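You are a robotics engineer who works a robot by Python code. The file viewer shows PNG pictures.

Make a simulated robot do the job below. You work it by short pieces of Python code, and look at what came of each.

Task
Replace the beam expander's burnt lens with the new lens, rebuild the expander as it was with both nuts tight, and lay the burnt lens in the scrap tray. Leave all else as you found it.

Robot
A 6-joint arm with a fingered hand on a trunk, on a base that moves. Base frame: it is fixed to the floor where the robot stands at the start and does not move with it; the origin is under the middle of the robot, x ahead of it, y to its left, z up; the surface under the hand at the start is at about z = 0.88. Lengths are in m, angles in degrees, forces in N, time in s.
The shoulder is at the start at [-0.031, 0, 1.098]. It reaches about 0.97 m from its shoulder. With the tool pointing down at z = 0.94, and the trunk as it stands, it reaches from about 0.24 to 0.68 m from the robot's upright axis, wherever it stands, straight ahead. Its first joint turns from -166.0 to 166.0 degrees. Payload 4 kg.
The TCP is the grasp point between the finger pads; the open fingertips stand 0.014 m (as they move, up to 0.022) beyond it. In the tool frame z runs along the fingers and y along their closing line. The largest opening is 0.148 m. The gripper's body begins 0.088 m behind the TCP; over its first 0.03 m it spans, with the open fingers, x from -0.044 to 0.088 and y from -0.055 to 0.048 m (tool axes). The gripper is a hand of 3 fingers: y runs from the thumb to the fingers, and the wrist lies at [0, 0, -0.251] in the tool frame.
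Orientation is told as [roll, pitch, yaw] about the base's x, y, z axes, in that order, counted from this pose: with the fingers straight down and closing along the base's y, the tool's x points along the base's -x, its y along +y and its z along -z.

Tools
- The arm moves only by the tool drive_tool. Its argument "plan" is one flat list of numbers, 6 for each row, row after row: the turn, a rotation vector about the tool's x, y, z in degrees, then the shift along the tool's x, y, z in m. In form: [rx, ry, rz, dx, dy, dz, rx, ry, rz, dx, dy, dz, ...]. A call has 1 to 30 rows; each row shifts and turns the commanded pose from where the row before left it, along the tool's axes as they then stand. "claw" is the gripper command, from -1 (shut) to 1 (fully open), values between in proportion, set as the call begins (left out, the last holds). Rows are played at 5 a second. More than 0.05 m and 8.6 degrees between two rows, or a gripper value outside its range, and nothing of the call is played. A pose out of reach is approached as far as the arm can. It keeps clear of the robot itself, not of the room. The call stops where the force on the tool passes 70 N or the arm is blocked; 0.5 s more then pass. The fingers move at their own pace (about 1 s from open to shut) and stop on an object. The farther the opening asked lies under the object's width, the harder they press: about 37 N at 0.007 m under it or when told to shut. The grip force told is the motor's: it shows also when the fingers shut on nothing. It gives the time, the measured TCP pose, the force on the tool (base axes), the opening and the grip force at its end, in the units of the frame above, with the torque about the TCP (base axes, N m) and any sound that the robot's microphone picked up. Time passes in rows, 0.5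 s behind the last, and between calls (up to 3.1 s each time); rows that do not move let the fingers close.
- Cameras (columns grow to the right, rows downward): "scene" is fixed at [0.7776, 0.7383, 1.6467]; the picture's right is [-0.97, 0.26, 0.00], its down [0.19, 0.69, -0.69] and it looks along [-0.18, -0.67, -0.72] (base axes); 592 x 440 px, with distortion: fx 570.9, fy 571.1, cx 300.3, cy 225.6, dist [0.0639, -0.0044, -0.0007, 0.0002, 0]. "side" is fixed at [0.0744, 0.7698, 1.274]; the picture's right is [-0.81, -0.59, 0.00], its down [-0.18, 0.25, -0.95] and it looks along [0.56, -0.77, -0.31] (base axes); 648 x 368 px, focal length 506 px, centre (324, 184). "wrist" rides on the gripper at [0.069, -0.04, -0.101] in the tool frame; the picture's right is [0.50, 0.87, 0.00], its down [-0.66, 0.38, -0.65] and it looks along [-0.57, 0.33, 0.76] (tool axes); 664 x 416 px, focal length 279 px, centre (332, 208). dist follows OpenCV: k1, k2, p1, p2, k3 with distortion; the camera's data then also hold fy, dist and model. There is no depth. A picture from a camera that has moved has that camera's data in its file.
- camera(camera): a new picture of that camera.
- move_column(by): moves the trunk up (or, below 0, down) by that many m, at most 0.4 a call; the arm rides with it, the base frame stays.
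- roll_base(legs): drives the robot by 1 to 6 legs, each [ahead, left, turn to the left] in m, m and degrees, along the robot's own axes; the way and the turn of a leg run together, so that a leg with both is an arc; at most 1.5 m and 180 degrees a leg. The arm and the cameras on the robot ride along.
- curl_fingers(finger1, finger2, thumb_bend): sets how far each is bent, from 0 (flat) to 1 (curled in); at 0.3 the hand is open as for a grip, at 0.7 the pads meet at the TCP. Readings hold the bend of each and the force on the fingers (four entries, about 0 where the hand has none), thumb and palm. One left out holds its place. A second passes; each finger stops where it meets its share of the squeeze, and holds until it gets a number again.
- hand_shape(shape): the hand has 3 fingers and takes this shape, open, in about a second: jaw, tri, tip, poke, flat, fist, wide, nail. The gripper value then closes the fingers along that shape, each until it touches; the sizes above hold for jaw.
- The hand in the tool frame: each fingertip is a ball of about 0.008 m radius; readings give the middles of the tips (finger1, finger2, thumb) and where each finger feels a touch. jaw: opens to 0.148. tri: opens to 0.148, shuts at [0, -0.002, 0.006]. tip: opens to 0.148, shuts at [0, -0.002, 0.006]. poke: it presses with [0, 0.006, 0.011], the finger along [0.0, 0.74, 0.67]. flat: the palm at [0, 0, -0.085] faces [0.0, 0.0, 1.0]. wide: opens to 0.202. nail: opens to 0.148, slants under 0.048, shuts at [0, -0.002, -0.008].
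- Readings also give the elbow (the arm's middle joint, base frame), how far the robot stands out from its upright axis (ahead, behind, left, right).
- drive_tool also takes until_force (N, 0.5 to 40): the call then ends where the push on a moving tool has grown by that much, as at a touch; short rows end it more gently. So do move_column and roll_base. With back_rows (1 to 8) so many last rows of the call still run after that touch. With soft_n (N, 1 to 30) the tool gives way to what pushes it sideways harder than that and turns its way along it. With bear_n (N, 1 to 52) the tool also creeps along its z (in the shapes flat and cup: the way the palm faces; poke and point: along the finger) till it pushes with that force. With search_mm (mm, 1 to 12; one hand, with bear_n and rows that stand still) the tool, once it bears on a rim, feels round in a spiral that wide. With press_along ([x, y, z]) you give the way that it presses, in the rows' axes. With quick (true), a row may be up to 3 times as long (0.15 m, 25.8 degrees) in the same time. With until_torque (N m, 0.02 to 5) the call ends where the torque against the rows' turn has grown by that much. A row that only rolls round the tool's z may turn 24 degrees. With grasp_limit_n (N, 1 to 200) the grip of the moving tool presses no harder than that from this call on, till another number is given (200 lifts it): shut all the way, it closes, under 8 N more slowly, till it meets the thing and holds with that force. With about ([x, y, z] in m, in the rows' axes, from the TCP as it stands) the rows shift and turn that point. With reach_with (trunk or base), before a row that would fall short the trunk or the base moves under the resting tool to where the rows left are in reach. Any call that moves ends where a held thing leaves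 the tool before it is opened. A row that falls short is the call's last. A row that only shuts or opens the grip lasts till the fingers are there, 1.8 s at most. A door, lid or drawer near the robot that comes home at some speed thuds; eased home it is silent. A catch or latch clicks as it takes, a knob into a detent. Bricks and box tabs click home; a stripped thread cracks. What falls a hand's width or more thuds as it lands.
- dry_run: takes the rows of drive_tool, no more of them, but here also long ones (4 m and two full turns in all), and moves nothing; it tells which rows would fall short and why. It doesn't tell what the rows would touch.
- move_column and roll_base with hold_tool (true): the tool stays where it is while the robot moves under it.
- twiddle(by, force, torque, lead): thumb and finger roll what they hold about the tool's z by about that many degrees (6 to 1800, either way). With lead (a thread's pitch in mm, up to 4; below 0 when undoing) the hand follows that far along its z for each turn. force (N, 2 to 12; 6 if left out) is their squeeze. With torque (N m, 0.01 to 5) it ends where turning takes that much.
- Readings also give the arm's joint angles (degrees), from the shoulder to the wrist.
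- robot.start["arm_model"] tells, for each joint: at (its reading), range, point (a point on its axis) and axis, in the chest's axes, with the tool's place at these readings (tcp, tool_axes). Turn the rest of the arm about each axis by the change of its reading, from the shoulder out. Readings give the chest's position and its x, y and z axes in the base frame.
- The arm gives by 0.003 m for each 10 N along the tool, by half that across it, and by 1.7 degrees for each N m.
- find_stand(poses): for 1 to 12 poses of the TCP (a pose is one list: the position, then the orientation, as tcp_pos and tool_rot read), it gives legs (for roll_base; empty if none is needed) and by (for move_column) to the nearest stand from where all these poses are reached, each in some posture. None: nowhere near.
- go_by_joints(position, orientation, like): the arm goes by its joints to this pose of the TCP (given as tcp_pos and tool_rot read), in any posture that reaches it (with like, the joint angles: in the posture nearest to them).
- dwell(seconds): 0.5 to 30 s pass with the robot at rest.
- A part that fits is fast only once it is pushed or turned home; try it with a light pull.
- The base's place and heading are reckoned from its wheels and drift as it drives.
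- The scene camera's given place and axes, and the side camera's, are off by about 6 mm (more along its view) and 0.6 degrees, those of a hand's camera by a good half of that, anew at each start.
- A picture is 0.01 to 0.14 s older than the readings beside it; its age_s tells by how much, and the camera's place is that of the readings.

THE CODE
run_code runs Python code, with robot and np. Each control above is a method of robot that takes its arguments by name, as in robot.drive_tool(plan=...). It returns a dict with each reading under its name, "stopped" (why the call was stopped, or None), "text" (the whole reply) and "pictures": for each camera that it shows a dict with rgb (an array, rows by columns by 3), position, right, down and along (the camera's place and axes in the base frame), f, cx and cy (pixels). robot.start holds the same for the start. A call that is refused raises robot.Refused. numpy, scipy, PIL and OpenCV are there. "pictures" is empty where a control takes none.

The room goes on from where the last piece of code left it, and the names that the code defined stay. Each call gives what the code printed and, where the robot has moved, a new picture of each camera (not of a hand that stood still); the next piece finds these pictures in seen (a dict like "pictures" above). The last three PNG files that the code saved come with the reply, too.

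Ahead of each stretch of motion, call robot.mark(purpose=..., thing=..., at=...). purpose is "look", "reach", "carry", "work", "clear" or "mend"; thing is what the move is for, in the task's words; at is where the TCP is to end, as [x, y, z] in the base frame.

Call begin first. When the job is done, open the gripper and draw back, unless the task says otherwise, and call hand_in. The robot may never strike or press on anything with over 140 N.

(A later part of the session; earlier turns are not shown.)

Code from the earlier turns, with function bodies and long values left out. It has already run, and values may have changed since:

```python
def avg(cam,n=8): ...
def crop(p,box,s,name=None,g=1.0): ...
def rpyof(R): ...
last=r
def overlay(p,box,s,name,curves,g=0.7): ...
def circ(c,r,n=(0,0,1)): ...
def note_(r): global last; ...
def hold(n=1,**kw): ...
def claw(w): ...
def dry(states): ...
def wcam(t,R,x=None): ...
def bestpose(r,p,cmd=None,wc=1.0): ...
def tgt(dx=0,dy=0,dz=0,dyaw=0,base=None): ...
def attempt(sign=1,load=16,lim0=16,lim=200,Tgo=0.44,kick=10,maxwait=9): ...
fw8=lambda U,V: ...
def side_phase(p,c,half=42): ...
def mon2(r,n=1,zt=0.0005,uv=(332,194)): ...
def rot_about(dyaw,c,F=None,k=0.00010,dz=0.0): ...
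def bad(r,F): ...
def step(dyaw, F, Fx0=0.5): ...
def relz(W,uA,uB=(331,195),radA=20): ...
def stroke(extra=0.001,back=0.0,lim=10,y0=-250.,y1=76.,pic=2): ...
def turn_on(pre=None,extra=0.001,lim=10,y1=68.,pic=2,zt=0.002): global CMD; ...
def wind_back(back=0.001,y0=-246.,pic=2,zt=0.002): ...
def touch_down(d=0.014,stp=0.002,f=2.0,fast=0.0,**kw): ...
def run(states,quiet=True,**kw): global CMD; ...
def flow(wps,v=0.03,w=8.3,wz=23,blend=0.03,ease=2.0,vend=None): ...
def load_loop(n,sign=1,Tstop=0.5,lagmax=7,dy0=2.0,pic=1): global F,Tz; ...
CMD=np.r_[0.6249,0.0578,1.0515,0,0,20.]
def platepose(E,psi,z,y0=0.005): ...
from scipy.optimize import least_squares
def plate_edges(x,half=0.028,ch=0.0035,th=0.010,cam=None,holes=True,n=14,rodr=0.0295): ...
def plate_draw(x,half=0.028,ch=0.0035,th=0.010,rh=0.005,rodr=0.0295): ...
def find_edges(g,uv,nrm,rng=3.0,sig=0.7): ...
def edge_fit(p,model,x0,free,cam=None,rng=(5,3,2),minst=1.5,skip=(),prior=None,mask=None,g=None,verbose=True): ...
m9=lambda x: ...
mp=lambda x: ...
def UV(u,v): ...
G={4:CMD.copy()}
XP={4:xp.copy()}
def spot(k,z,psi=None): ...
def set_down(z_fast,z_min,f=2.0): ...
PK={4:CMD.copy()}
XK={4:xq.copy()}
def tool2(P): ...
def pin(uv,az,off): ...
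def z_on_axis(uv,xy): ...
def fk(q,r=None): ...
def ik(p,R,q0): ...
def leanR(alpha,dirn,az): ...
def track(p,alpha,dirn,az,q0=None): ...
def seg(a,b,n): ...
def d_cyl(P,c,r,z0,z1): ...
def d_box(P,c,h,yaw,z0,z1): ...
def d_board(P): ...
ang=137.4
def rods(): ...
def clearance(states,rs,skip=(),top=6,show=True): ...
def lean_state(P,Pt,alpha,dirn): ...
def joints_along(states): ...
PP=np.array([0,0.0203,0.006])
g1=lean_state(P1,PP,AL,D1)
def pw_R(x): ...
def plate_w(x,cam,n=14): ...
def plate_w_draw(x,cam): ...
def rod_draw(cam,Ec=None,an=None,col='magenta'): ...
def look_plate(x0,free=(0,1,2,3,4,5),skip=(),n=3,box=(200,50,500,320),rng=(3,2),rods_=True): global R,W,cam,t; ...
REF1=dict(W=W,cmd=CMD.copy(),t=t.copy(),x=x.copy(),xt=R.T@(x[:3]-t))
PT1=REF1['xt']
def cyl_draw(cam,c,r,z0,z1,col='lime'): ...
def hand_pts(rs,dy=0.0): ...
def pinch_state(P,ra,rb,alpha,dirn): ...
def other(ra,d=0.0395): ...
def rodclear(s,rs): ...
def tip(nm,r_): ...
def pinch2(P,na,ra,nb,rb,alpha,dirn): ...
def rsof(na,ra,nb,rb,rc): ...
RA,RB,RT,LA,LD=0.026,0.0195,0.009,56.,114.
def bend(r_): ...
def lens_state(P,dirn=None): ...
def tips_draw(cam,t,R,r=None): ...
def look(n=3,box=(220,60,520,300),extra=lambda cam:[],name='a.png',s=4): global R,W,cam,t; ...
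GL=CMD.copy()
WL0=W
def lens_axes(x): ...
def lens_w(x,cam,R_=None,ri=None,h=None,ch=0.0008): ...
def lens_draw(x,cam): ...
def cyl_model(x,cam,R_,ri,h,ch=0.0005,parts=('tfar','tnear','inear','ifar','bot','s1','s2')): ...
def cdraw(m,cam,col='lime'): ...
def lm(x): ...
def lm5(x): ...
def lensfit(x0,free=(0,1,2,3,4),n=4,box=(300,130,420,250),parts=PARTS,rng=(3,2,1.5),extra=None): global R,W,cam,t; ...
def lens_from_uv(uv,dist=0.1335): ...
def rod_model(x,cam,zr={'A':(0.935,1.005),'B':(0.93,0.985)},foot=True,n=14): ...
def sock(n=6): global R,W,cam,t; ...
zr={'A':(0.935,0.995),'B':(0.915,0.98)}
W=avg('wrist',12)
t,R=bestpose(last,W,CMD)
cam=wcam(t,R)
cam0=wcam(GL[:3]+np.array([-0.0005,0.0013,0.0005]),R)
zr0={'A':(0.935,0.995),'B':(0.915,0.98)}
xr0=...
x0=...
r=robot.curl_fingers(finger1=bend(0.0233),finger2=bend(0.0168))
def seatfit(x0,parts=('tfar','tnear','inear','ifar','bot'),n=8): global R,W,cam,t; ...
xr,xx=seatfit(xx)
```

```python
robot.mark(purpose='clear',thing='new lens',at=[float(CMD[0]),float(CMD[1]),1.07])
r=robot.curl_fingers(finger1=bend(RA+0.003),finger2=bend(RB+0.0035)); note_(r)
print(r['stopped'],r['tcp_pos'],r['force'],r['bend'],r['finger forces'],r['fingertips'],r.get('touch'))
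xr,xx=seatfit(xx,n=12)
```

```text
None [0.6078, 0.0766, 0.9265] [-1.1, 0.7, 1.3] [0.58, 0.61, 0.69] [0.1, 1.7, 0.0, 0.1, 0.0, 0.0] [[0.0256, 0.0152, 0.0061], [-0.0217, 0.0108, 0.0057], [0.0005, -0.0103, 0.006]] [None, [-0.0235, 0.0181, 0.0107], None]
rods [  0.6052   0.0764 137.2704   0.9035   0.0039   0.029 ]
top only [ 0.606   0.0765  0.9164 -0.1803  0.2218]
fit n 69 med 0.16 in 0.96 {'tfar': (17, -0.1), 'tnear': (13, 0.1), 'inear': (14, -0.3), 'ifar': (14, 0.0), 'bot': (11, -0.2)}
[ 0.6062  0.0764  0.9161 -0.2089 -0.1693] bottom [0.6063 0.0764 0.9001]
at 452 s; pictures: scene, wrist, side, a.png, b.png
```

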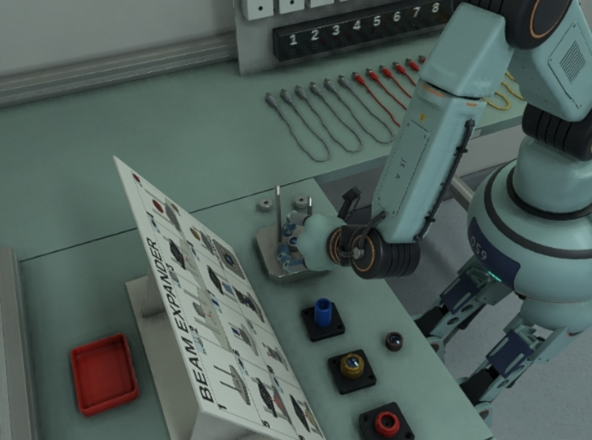

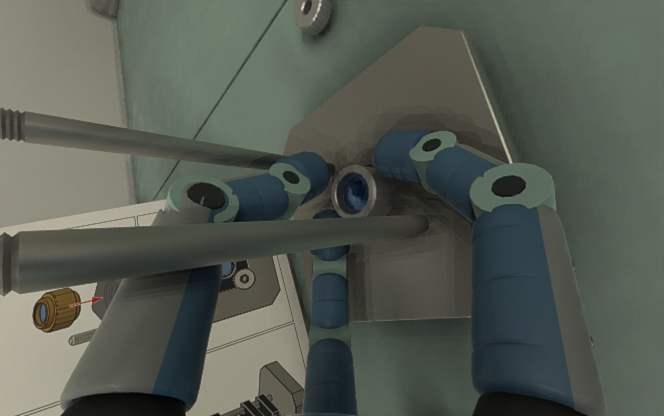

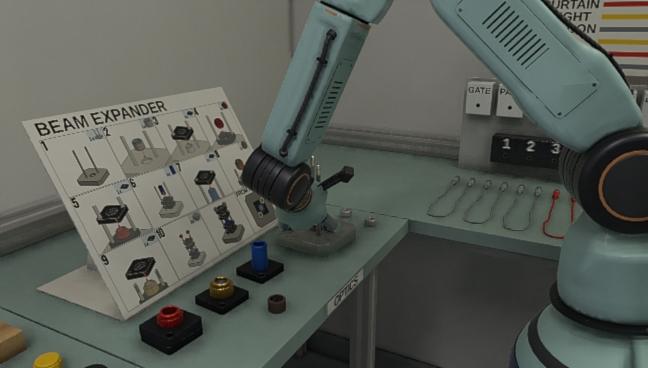

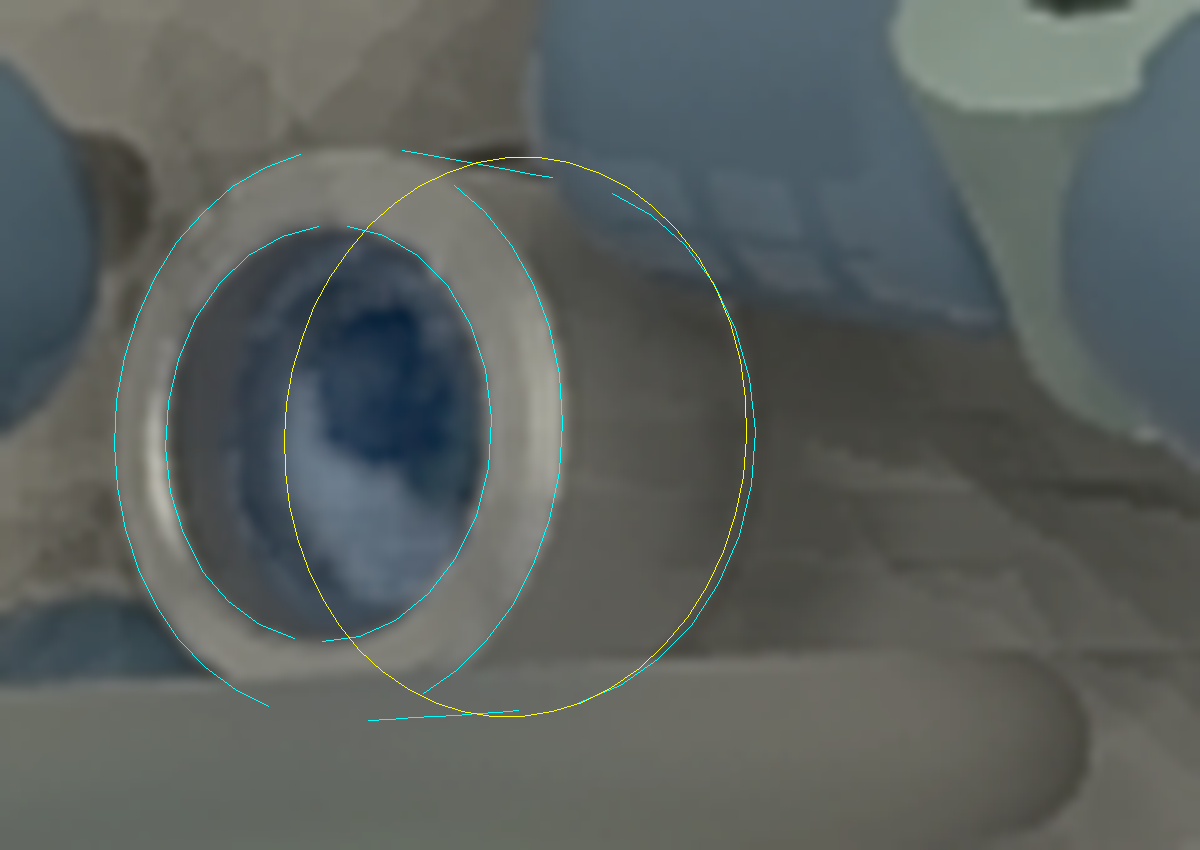

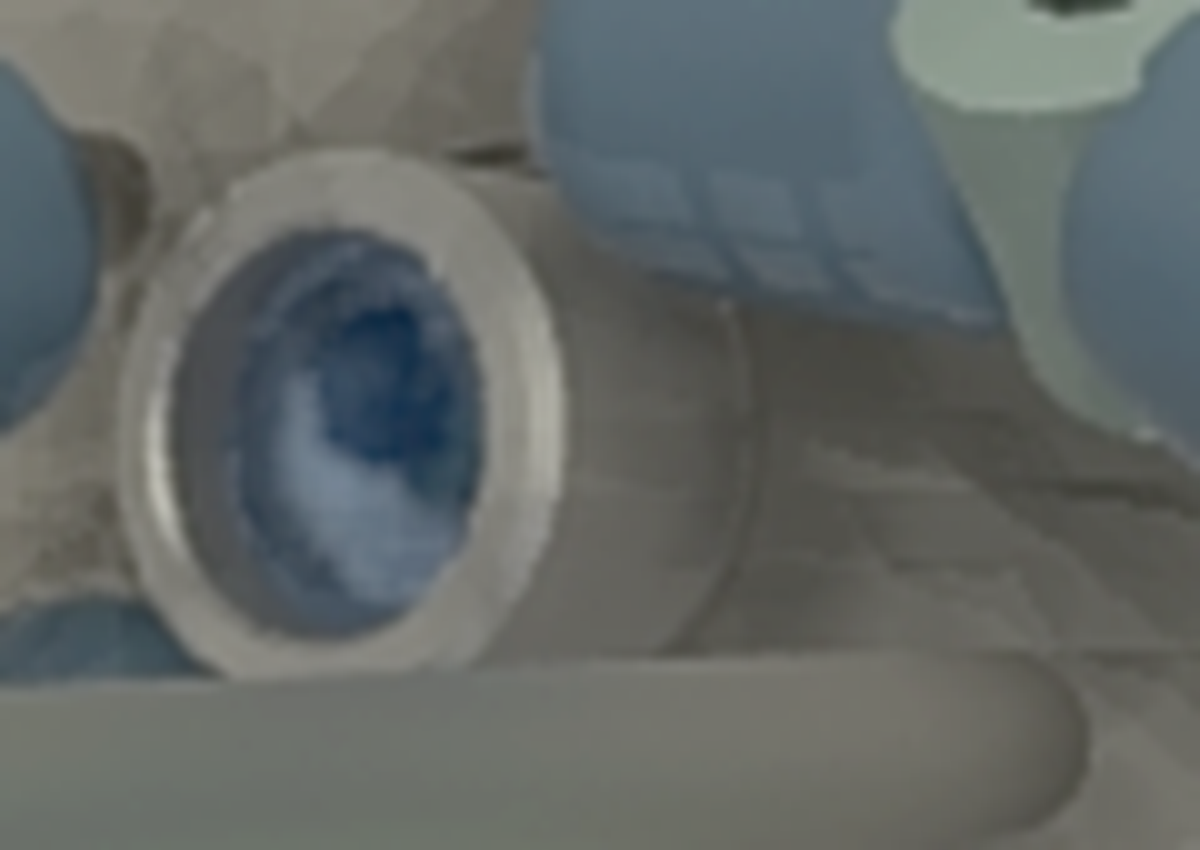

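```python
print(PK, XK, G, g1, PP, PT1, XP)
print({k:(v if not isinstance(v,dict) else 'pic') for k,v in REF1.items()})
print(lean_state([*XK[1][:2],XK[1][2]-0.005],PP,52.4,96))
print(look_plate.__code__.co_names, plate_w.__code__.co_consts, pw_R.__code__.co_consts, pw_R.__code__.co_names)
print(claw(0.086), claw(0.052))
dsc=[np.r_[CMD[:2]+[-0.0015,0.0012],z,CMD[3:]] for z in np.arange(0.93,1.07,0.004)]
clearance(dsc,[0.0295,0.0235,0.009],skip=('newlens',))
```

```text
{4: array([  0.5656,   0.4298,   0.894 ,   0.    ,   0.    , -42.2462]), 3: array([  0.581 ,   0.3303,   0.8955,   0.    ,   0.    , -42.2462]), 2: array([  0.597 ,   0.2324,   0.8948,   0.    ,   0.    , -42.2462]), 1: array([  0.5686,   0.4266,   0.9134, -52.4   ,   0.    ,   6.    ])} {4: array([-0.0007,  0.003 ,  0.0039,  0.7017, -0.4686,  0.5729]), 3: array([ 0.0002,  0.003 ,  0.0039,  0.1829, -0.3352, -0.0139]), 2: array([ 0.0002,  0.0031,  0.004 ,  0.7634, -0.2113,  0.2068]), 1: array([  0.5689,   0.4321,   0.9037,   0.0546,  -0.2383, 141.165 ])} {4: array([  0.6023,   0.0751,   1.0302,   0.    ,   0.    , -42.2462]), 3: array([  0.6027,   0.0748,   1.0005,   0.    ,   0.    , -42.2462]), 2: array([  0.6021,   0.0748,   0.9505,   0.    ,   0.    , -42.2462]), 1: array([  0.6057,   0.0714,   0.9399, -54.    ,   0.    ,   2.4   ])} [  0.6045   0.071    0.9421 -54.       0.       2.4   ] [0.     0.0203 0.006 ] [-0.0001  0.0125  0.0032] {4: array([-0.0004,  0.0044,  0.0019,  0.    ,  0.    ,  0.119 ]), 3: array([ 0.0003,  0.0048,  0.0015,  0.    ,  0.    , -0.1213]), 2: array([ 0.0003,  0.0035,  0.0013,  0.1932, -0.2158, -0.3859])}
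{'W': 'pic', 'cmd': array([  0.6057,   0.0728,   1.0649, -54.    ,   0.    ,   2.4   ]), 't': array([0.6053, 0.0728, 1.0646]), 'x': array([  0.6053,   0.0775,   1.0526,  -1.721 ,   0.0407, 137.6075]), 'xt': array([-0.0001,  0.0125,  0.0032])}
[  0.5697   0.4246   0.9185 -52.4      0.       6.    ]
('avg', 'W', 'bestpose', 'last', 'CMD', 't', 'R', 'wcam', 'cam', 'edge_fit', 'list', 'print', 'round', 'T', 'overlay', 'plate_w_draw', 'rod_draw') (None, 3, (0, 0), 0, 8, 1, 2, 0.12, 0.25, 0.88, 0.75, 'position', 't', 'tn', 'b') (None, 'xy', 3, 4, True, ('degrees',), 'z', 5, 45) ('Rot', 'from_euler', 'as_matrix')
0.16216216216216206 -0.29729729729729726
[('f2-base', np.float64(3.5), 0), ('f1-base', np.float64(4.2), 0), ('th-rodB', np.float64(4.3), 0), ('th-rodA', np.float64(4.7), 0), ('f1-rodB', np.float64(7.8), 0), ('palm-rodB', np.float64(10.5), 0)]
at 452 s; pictures: none, as the robot has not moved
```

```python
a1=tgt(dx=-0.0008,dy=0.0008,dz=0.008); a2=a1.copy(); a2[2]=1.078
r=run(flow([a1,a2],v=0.016,blend=0.004))
print(r['stopped'],r['tcp_pos'],r['force'])
P1=np.r_[XK[1][:2],XK[1][2]-0.0052]
g=lean_state(P1,PP,54,96.2)
pre=g.copy(); pre[2]+=0.022
mid=pre.copy(); mid[2]=0.99; mid[1]-=0.03
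m0=CMD.copy(); m0[:3]=[0.598,0.14,1.078]
st=flow([m0,mid,pre],v=0.035,blend=0.03)
def densify(st,start=None,k=5):
    out=[]; prev=(CMD if start is None else start).copy()
    for s in st:
        for a in np.linspace(0,1,k+1)[1:]: out.append(prev+(s-prev)*a)
        prev=s
    return out
clearance(densify(st),[0.047]*3,skip=('newlens',))
clearance([g],[0.047]*3,skip=('newlens',))
print(len(st)); dry(st)
S=avg('scene',6); crop(S,(265,215,325,275),14,'b.png',0.7)
```

```text
None [0.6063, 0.0788, 1.0783] [0.2, 0.3, 0.5]
[('f2-p1', np.float64(10.1), 64), ('f1-p1', np.float64(10.2), 64), ('f2-red', np.float64(15.9), 61), ('f1-red', np.float64(16.3), 64), ('f2-p4', np.float64(19.9), 64), ('f1-p4', np.float64(20.0), 64)]
[('f2-p1', np.float64(4.7), 0), ('f1-p1', np.float64(4.7), 0), ('f2-p4', np.float64(4.8), 0), ('f1-p4', np.float64(5.1), 0), ('f1-table', np.float64(6.9), 0), ('f2-table', np.float64(6.9), 0)]
13
every row is in reach
fingertips at the last pose, as now bent (base frame): [[0.544, 0.427, 0.923], [0.591, 0.431, 0.926], [0.572, 0.416, 0.943]]
at 454 s; pictures: scene, wrist, side, b.png
```

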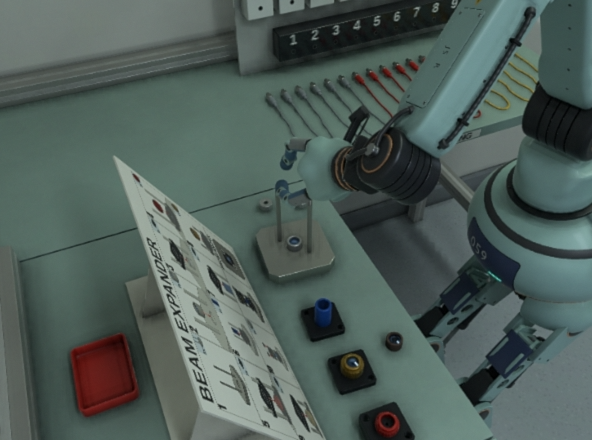

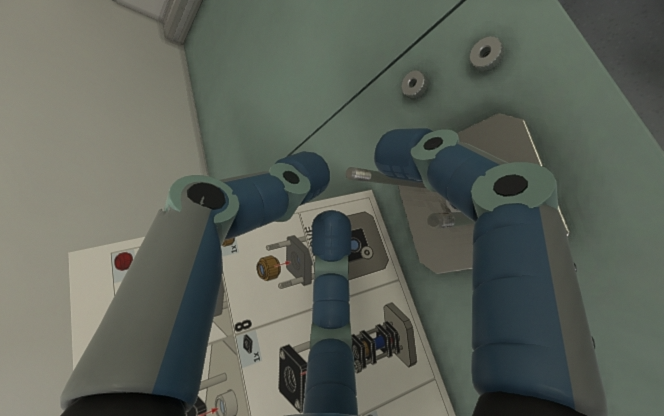

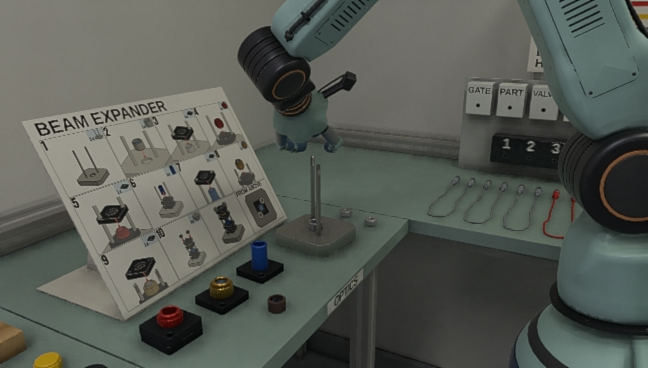

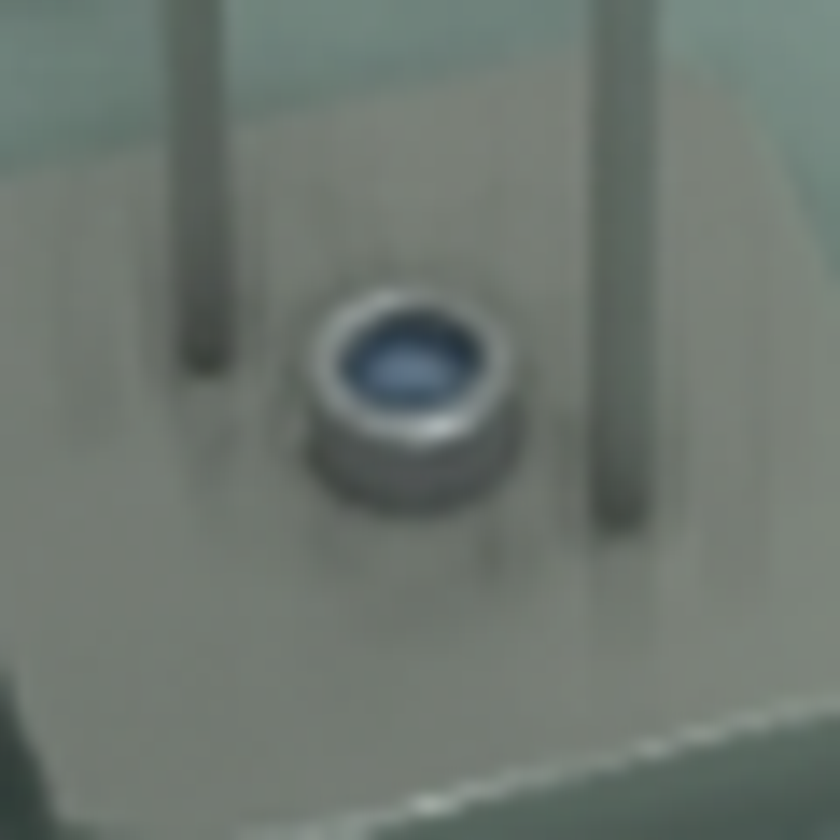

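```python
robot.mark(purpose='reach',thing='first plate with the red cell',at=[float(v) for v in g[:3]])
r=run(st,claw=claw(0.078),grasp_limit_n=8)
print(r['stopped'],r['tcp_pos'],r['force'],r['shape'],r['width'],r['fingertips'])
x1=look_plate(XK[1],free=(0,1,2,5),rods_=False)
print(t-CMD[:3])
```

```text
None [0.5722, 0.4271, 0.9393] [0.0, -1.5, 0.2] tip 0.0771 [[0.0412, 0.0237, 0.0052], [-0.04, 0.0224, 0.0054], [0.0001, -0.0467, 0.0069]]
plate [0.5694 0.4313 0.9044] [  0.1  -0.2 141.1] in tool [ 1.5 31.5 17.5] tcp [0.5715 0.4271 0.9402]
[ 0.0017  0.002  -0.0003]
at 457 s; pictures: scene, wrist, side, a.png
```

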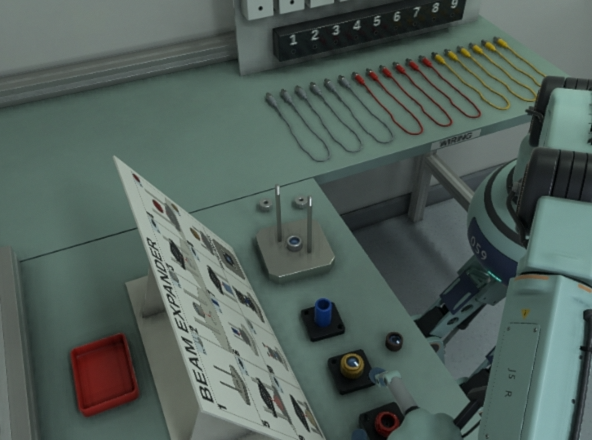

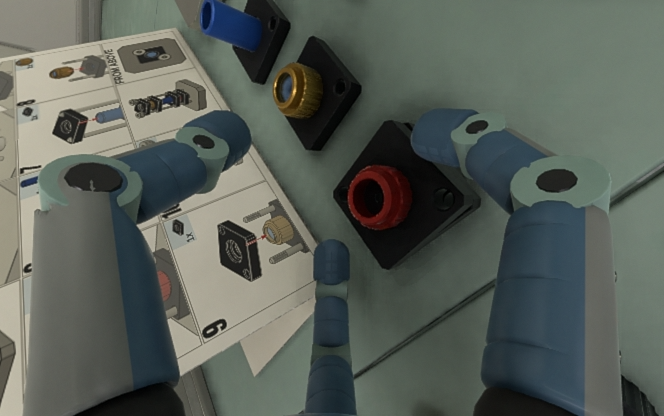

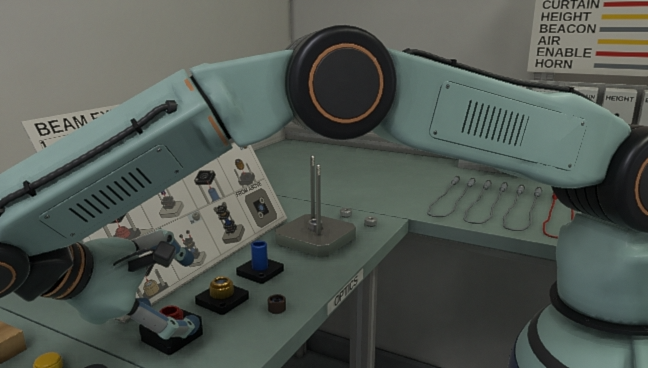

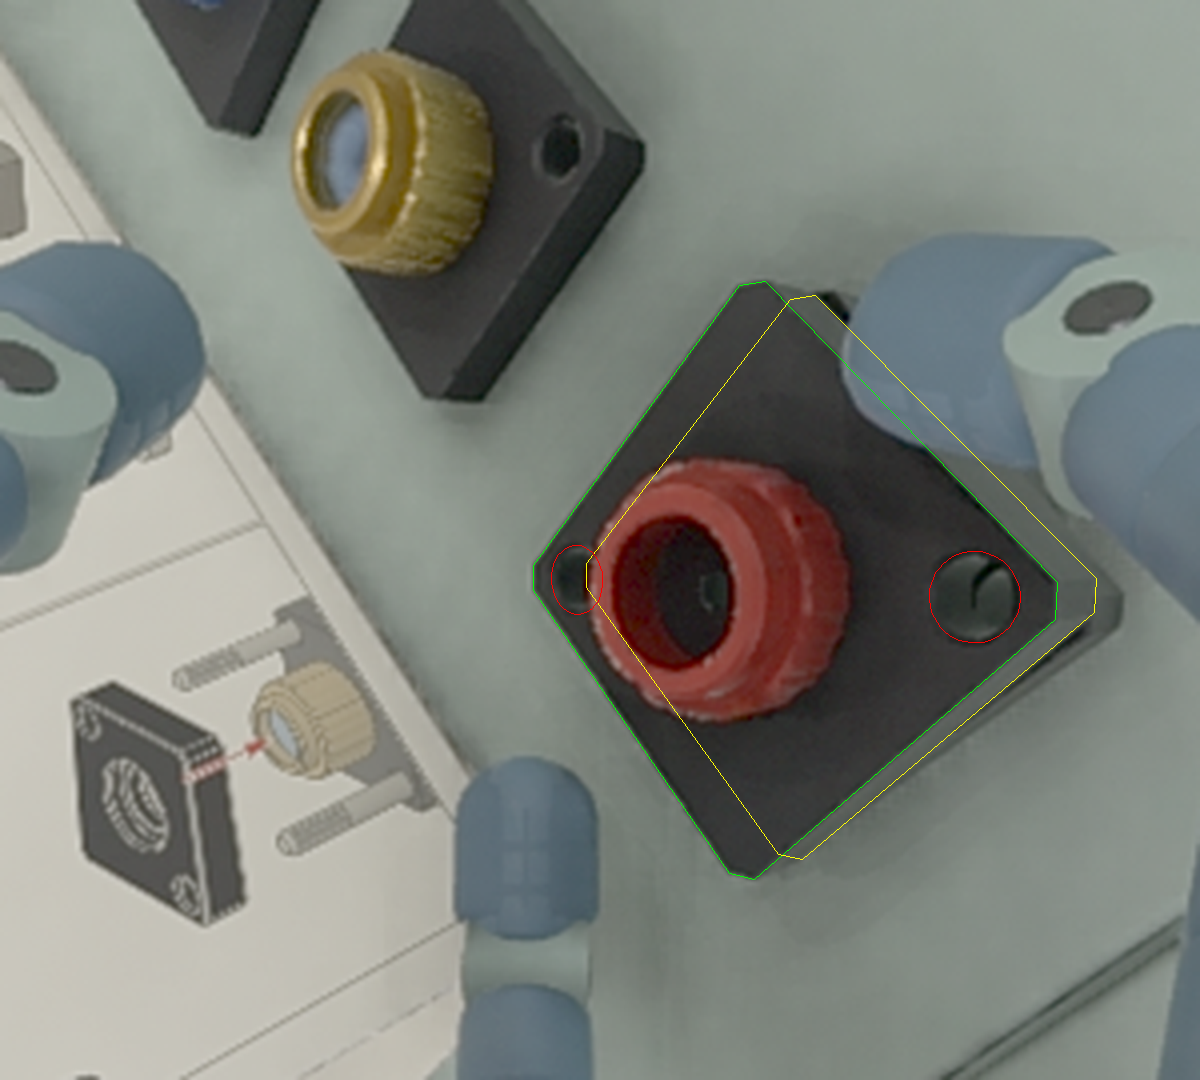

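```python
off=t-CMD[:3]
g=lean_state(np.r_[x1[0],x1[1]-0.0005,x1[2]-0.0052],PP,54,96.1); g[:3]-=off*np.array([0.8,0.8,0])
s1=g.copy(); s1[2]+=0.012
r=run(flow([s1,g],v=0.008,blend=0.004),until_force=4)
print(r['stopped'],r['tcp_pos'],r['force'],r['shape'],r['width'],r['fingertips'])
x1=look_plate(x1,free=(0,1,2,5),rods_=False)
print(t-CMD[:3], 'pinch', t+R@PP)
```

```text
None [0.5706, 0.4239, 0.9178] [0.5, 0.5, -0.1] tip 0.0771 [[0.0412, 0.0237, 0.0052], [-0.04, 0.0224, 0.0054], [0.0001, -0.0467, 0.0069]]
plate [0.5695 0.4317 0.9046] [  0.1  -0.2 141. ] in tool [-0.5 15.8  2. ] tcp [0.5698 0.424  0.9186]
[ 0.0011  0.0018 -0.0005] pinch [0.569  0.431  0.8987]
at 459 s; pictures: scene, wrist, side, a.png
```

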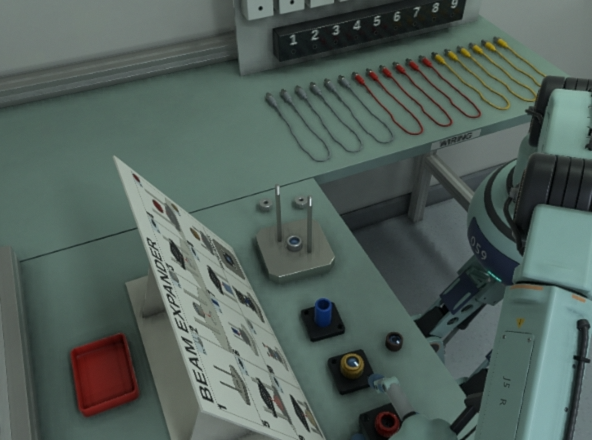

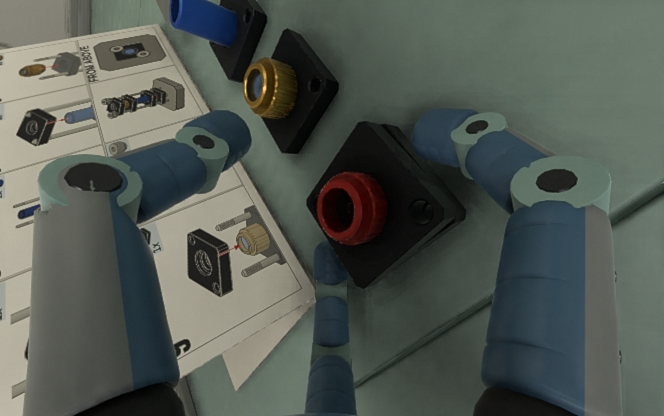

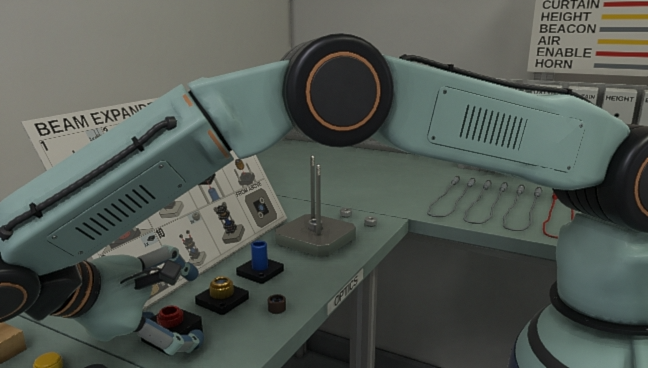

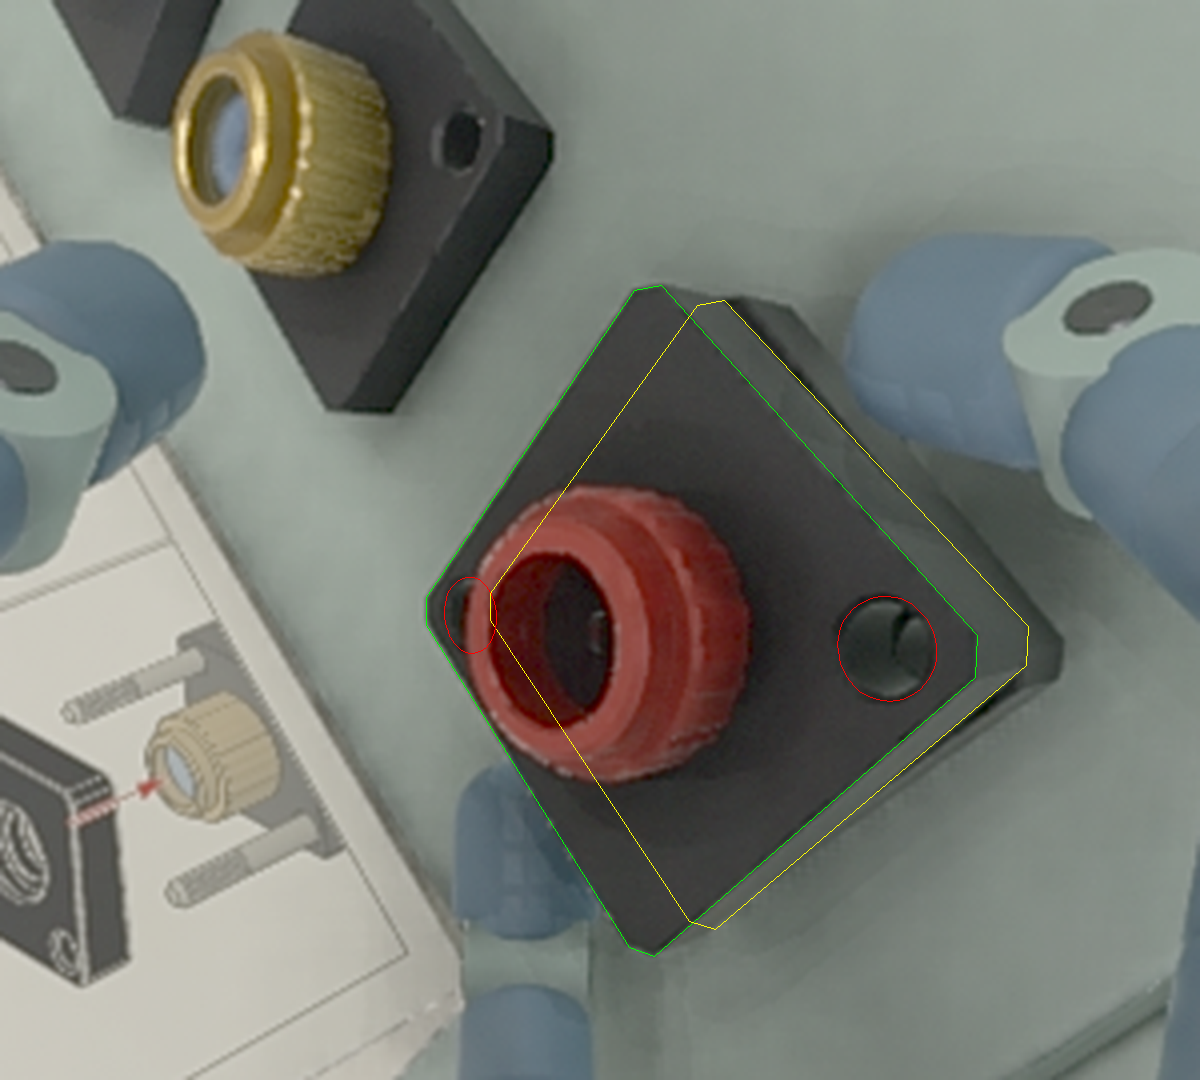

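```python
r=hold(5,claw=claw(0.052),grasp_limit_n=8)
print(r['stopped'],r['tcp_pos'],r['force'],r['width'],r['finger forces'],r['fingertips'],r.get('touch'))
x1=look_plate(x1,free=(0,1,2,3,4,5),rods_=False)
```

```text
None [0.5707, 0.424, 0.9177] [-1.4, -1.1, -0.3] 0.0597 [5.8, 5.9, 0.0, 0.0, 0.1, 0.0] [[0.0354, 0.0174, 0.0056], [-0.0346, 0.0166, 0.0059], [-0.0008, -0.0319, 0.0044]] [[0.0288, 0.0171, 0.0053], [-0.0293, 0.0165, 0.0055], None]
plate [0.5702 0.4316 0.9039] [ -1.8  -1.6 140.7] in tool [-1.2 16.3  2.5] tcp [0.5699 0.424  0.9185]
at 465 s; pictures: scene, wrist, side, a.png
```

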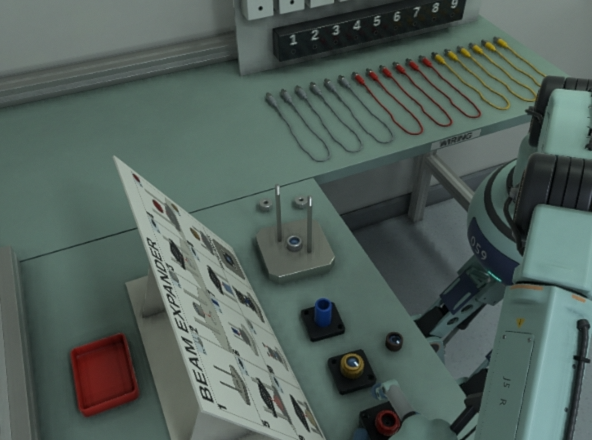

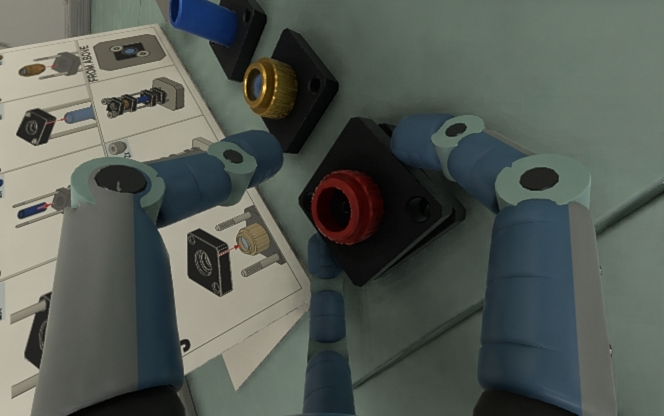

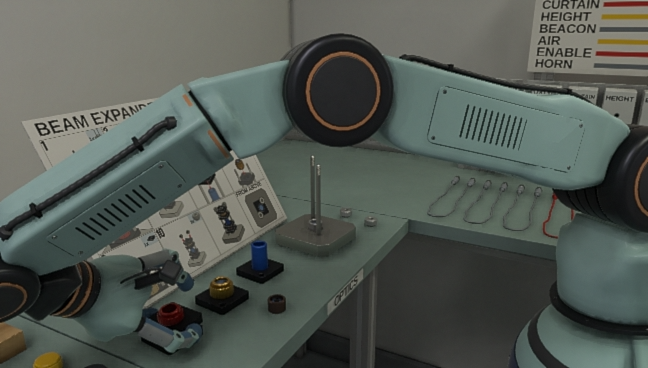

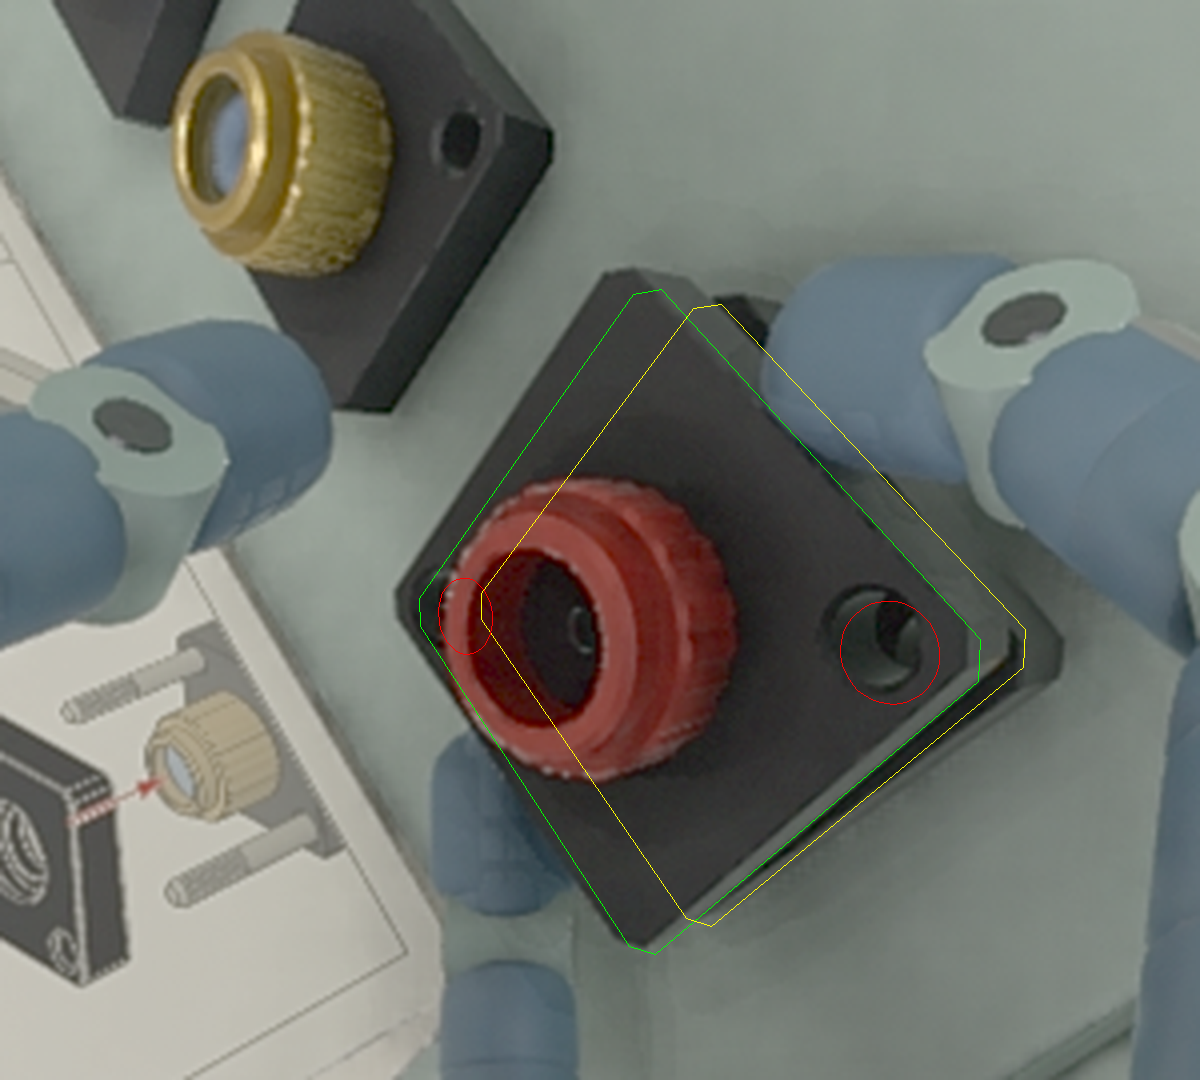

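```python
x1=look_plate([0.5695,0.4300,0.9070,-1.0,0,141.0],free=(0,1,2,3,4,5),rods_=False,rng=(4,3,2))
def inhand(x):
    return R.T@(np.array(x[:3])-t), R.T@pw_R(x)
H1=inhand(x1); print(H1)
```

```text
plate [0.5689 0.4307 0.9079] [ -3.9  -0.9 140.7] in tool [ 0.2 12.6  0.8] tcp [0.5699 0.424  0.9185]
(array([0.0002, 0.0126, 0.0008]), array([[-0.0076,  0.9999,  0.0112],
       [ 0.6442,  0.0135, -0.7648],
       [-0.7648,  0.0014, -0.6442]]))
at 468 s; pictures: a.png
```

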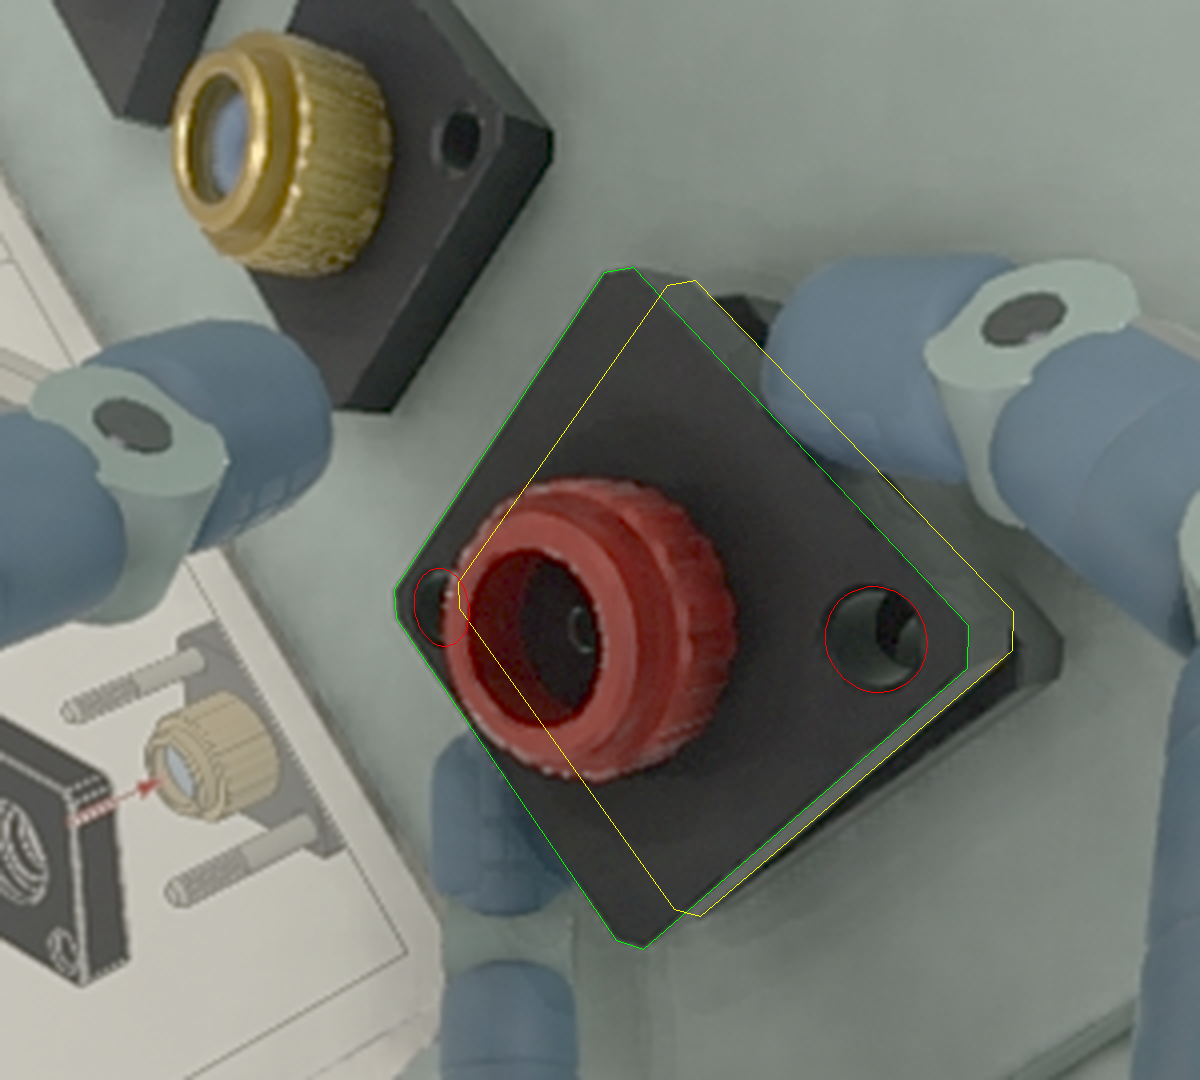

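```python
def held_state(H,P,an):
    Rt=pw_R([0,0,0,0,0,an])@H[1].T
    return np.r_[np.array(P)-Rt@H[0], rpyof(Rt)]
E1=np.array([0.6053,0.0772])
for lean in (0,):
    sts=[held_state(H1,[*E1,z],137.4) for z in np.arange(1.06,0.9255,-0.004)]
    print(sts[0],sts[-1])
    clearance(sts,[0.040,0.040,0.032],skip=('newlens','p1','red'))
    clearance(sts,[0.047,0.047,0.047],skip=('newlens','p1','red'))
sts=[lean_state([*E1,z-0.006],PP,54,92.4) for z in np.arange(1.06,0.9255,-0.004)]
clearance(sts,[0.040,0.040,0.032],skip=('newlens','p1','red'))
```

```text
[  0.606    0.0697   1.0701 -49.8897   0.644    2.8342] [  0.606    0.0697   0.9381 -49.8897   0.644    2.8342]
[('palm-rodB', np.float64(1.1), 32), ('th-rodA', np.float64(5.3), 22), ('f1-rodB', np.float64(5.5), 7), ('f2-base', np.float64(6.6), 33), ('f1-base', np.float64(7.3), 33), ('th-rodB', np.float64(9.1), 29)]
[('palm-rodB', np.float64(1.1), 32), ('f2-base', np.float64(3.8), 33), ('f1-base', np.float64(4.7), 33), ('th-rodA', np.float64(5.0), 26), ('th-rodB', np.float64(9.1), 30), ('f1-rodB', np.float64(9.4), 7)]
[('f1-rodB', np.float64(5.5), 8), ('th-rodA', np.float64(6.5), 21), ('th-rodB', np.float64(8.1), 29), ('palm-rodB', np.float64(8.1), 33), ('f1-base', np.float64(10.2), 33), ('f2-base', np.float64(10.2), 33)]
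at 468 s; pictures: none, as the robot has not moved
```

```python
hv=held_state(H1,[*E1,1.054],137.4); hv[:2]-=np.array([-0.0004,0.0])
u1=CMD.copy(); u1[2]+=0.045; u1[3]=-51
u2=hv.copy(); u2[:3]=[0.592,0.20,hv[2]+0.02]
u3=hv.copy(); u3[2]+=0.018
st=flow([u1,u2,u3,hv],v=0.028,blend=0.025)
clearance(densify(st),[0.040,0.040,0.032],skip=('newlens','p1','red'))
robot.mark(purpose='carry',thing='first plate with the red cell',at=[float(v) for v in held_state(H1,[*E1,0.926],137.4)[:3]])
r=run(st)
print(len(st),r['stopped'],r['tcp_pos'],r['force'],r['width'],r['finger forces'])
W=avg('wrist',1); t,R=bestpose(last,W,CMD)
def hand2x(H,an0=137.4):
    P=t+R@H[0]; M=R@H[1]
    sol=least_squares(lambda a:(pw_R([0,0,0,*a])-M).ravel(),[0,0,an0]).x
    return np.r_[P,sol]
x1=look_plate(hand2x(H1),rng=(4,3,2))
print(t-CMD[:3])
```

```text
[('f2-p4', np.float64(2.0), 0), ('f1-p4', np.float64(3.3), 0), ('f1-table', np.float64(12.3), 0), ('f2-table', np.float64(12.3), 0), ('f1-rodB', np.float64(14.2), 84), ('f2-rodA', np.float64(16.3), 84)]
17 None [0.6055, 0.0703, 1.061] [0.7, -1.0, -2.0] 0.0596 [5.8, 5.9, 0.0, 0.0, 0.0, 0.0]
plate [0.6056 0.0775 1.0519] [ -0.9   0.  137.2] in tool [-0.3 12.8  1.2] tcp [0.6058 0.0702 1.0624]
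[-0.0006  0.0005 -0.0017]
at 472 s; pictures: scene, wrist, side, a.png
```

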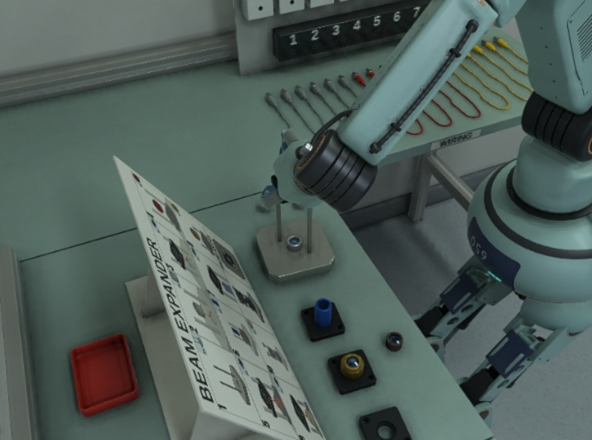

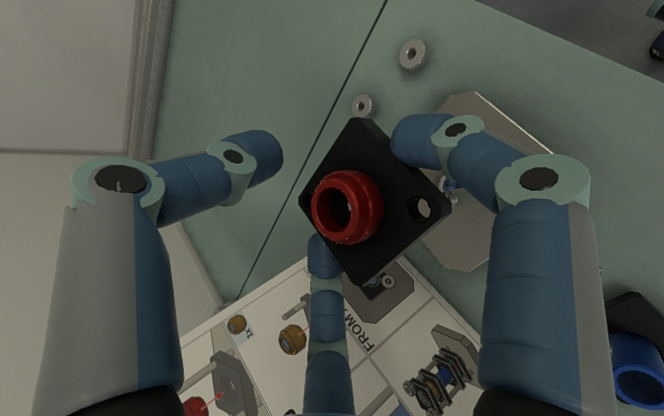

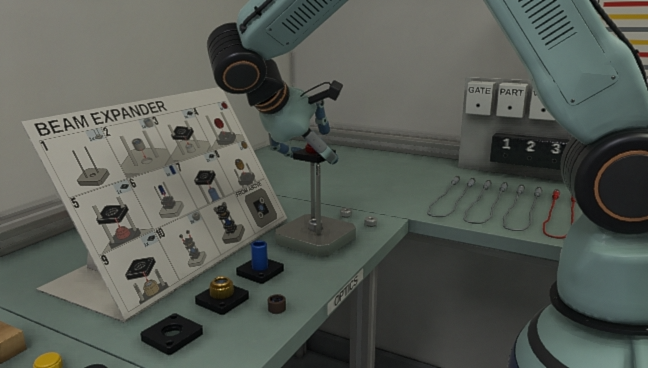

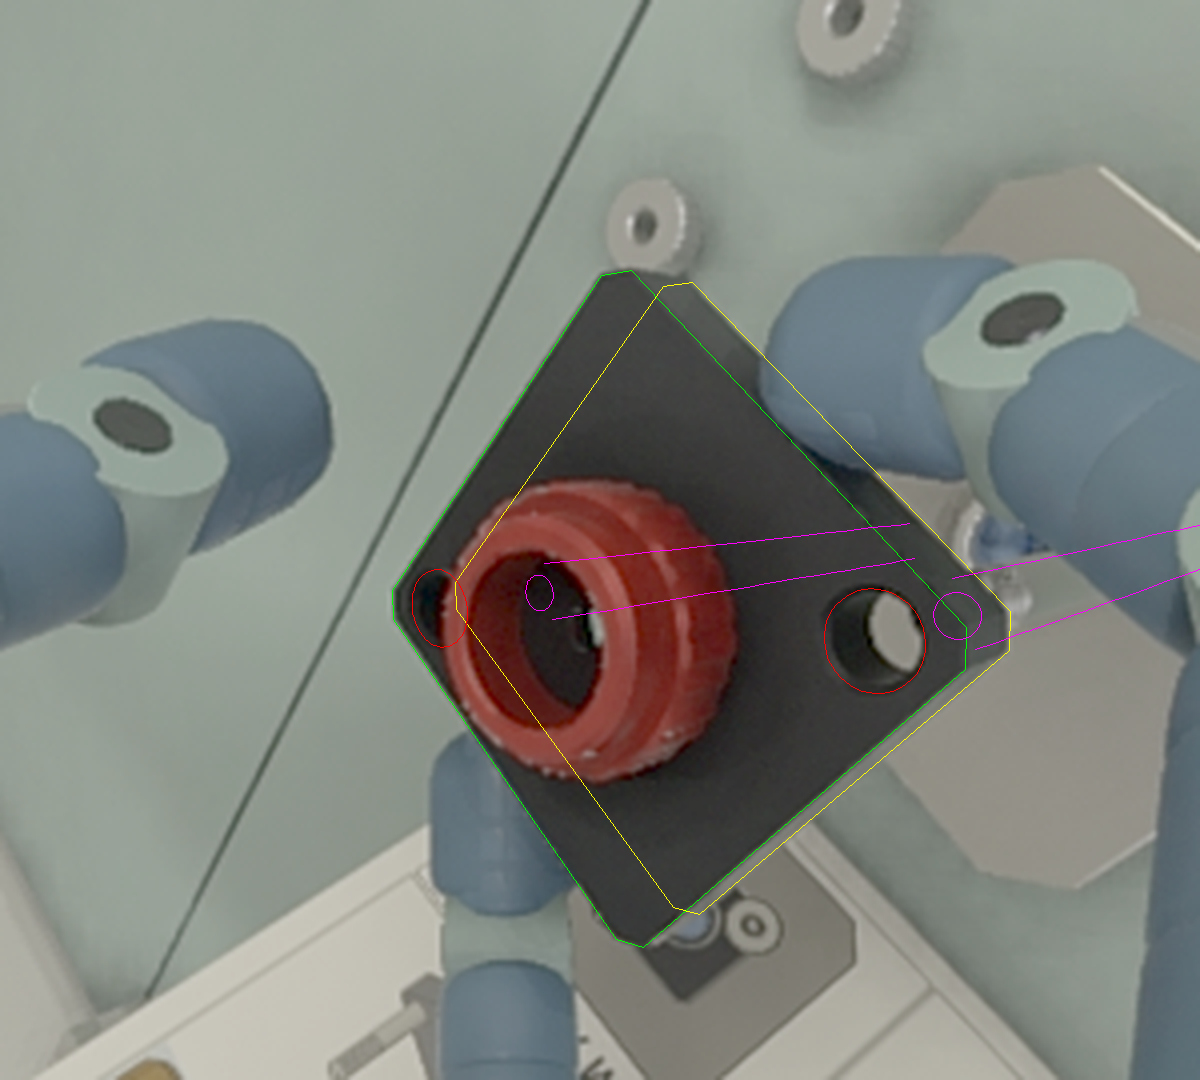

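```python
H1=inhand(x1)
r=run([tgt(dx=-0.0002,dz=-d) for d in np.arange(0.003,0.0301,0.003)],until_force=3.0)
print(r['stopped'],r['tcp_pos'],r['force'],r['torque'],r['finger forces'])
W=avg('wrist',1); t,R=bestpose(last,W,CMD)
x1=look_plate(hand2x(H1),rng=(4,3,2))
print(t-CMD[:3])
```

```text
None [0.6061, 0.0703, 1.0324] [-1.1, -0.4, -1.5] [-0.04, -0.01, 0.0] [6.4, 5.8, 0.0, 0.0, 0.0, 0.0]
plate [0.6055 0.0781 1.0235] [ -0.4   0.4 137.2] in tool [ 0.  12.2  1.1] tcp [0.606  0.0711 1.0335]
[-0.0002  0.0014 -0.0006]
at 477 s; pictures: scene, wrist, side, a.png
```

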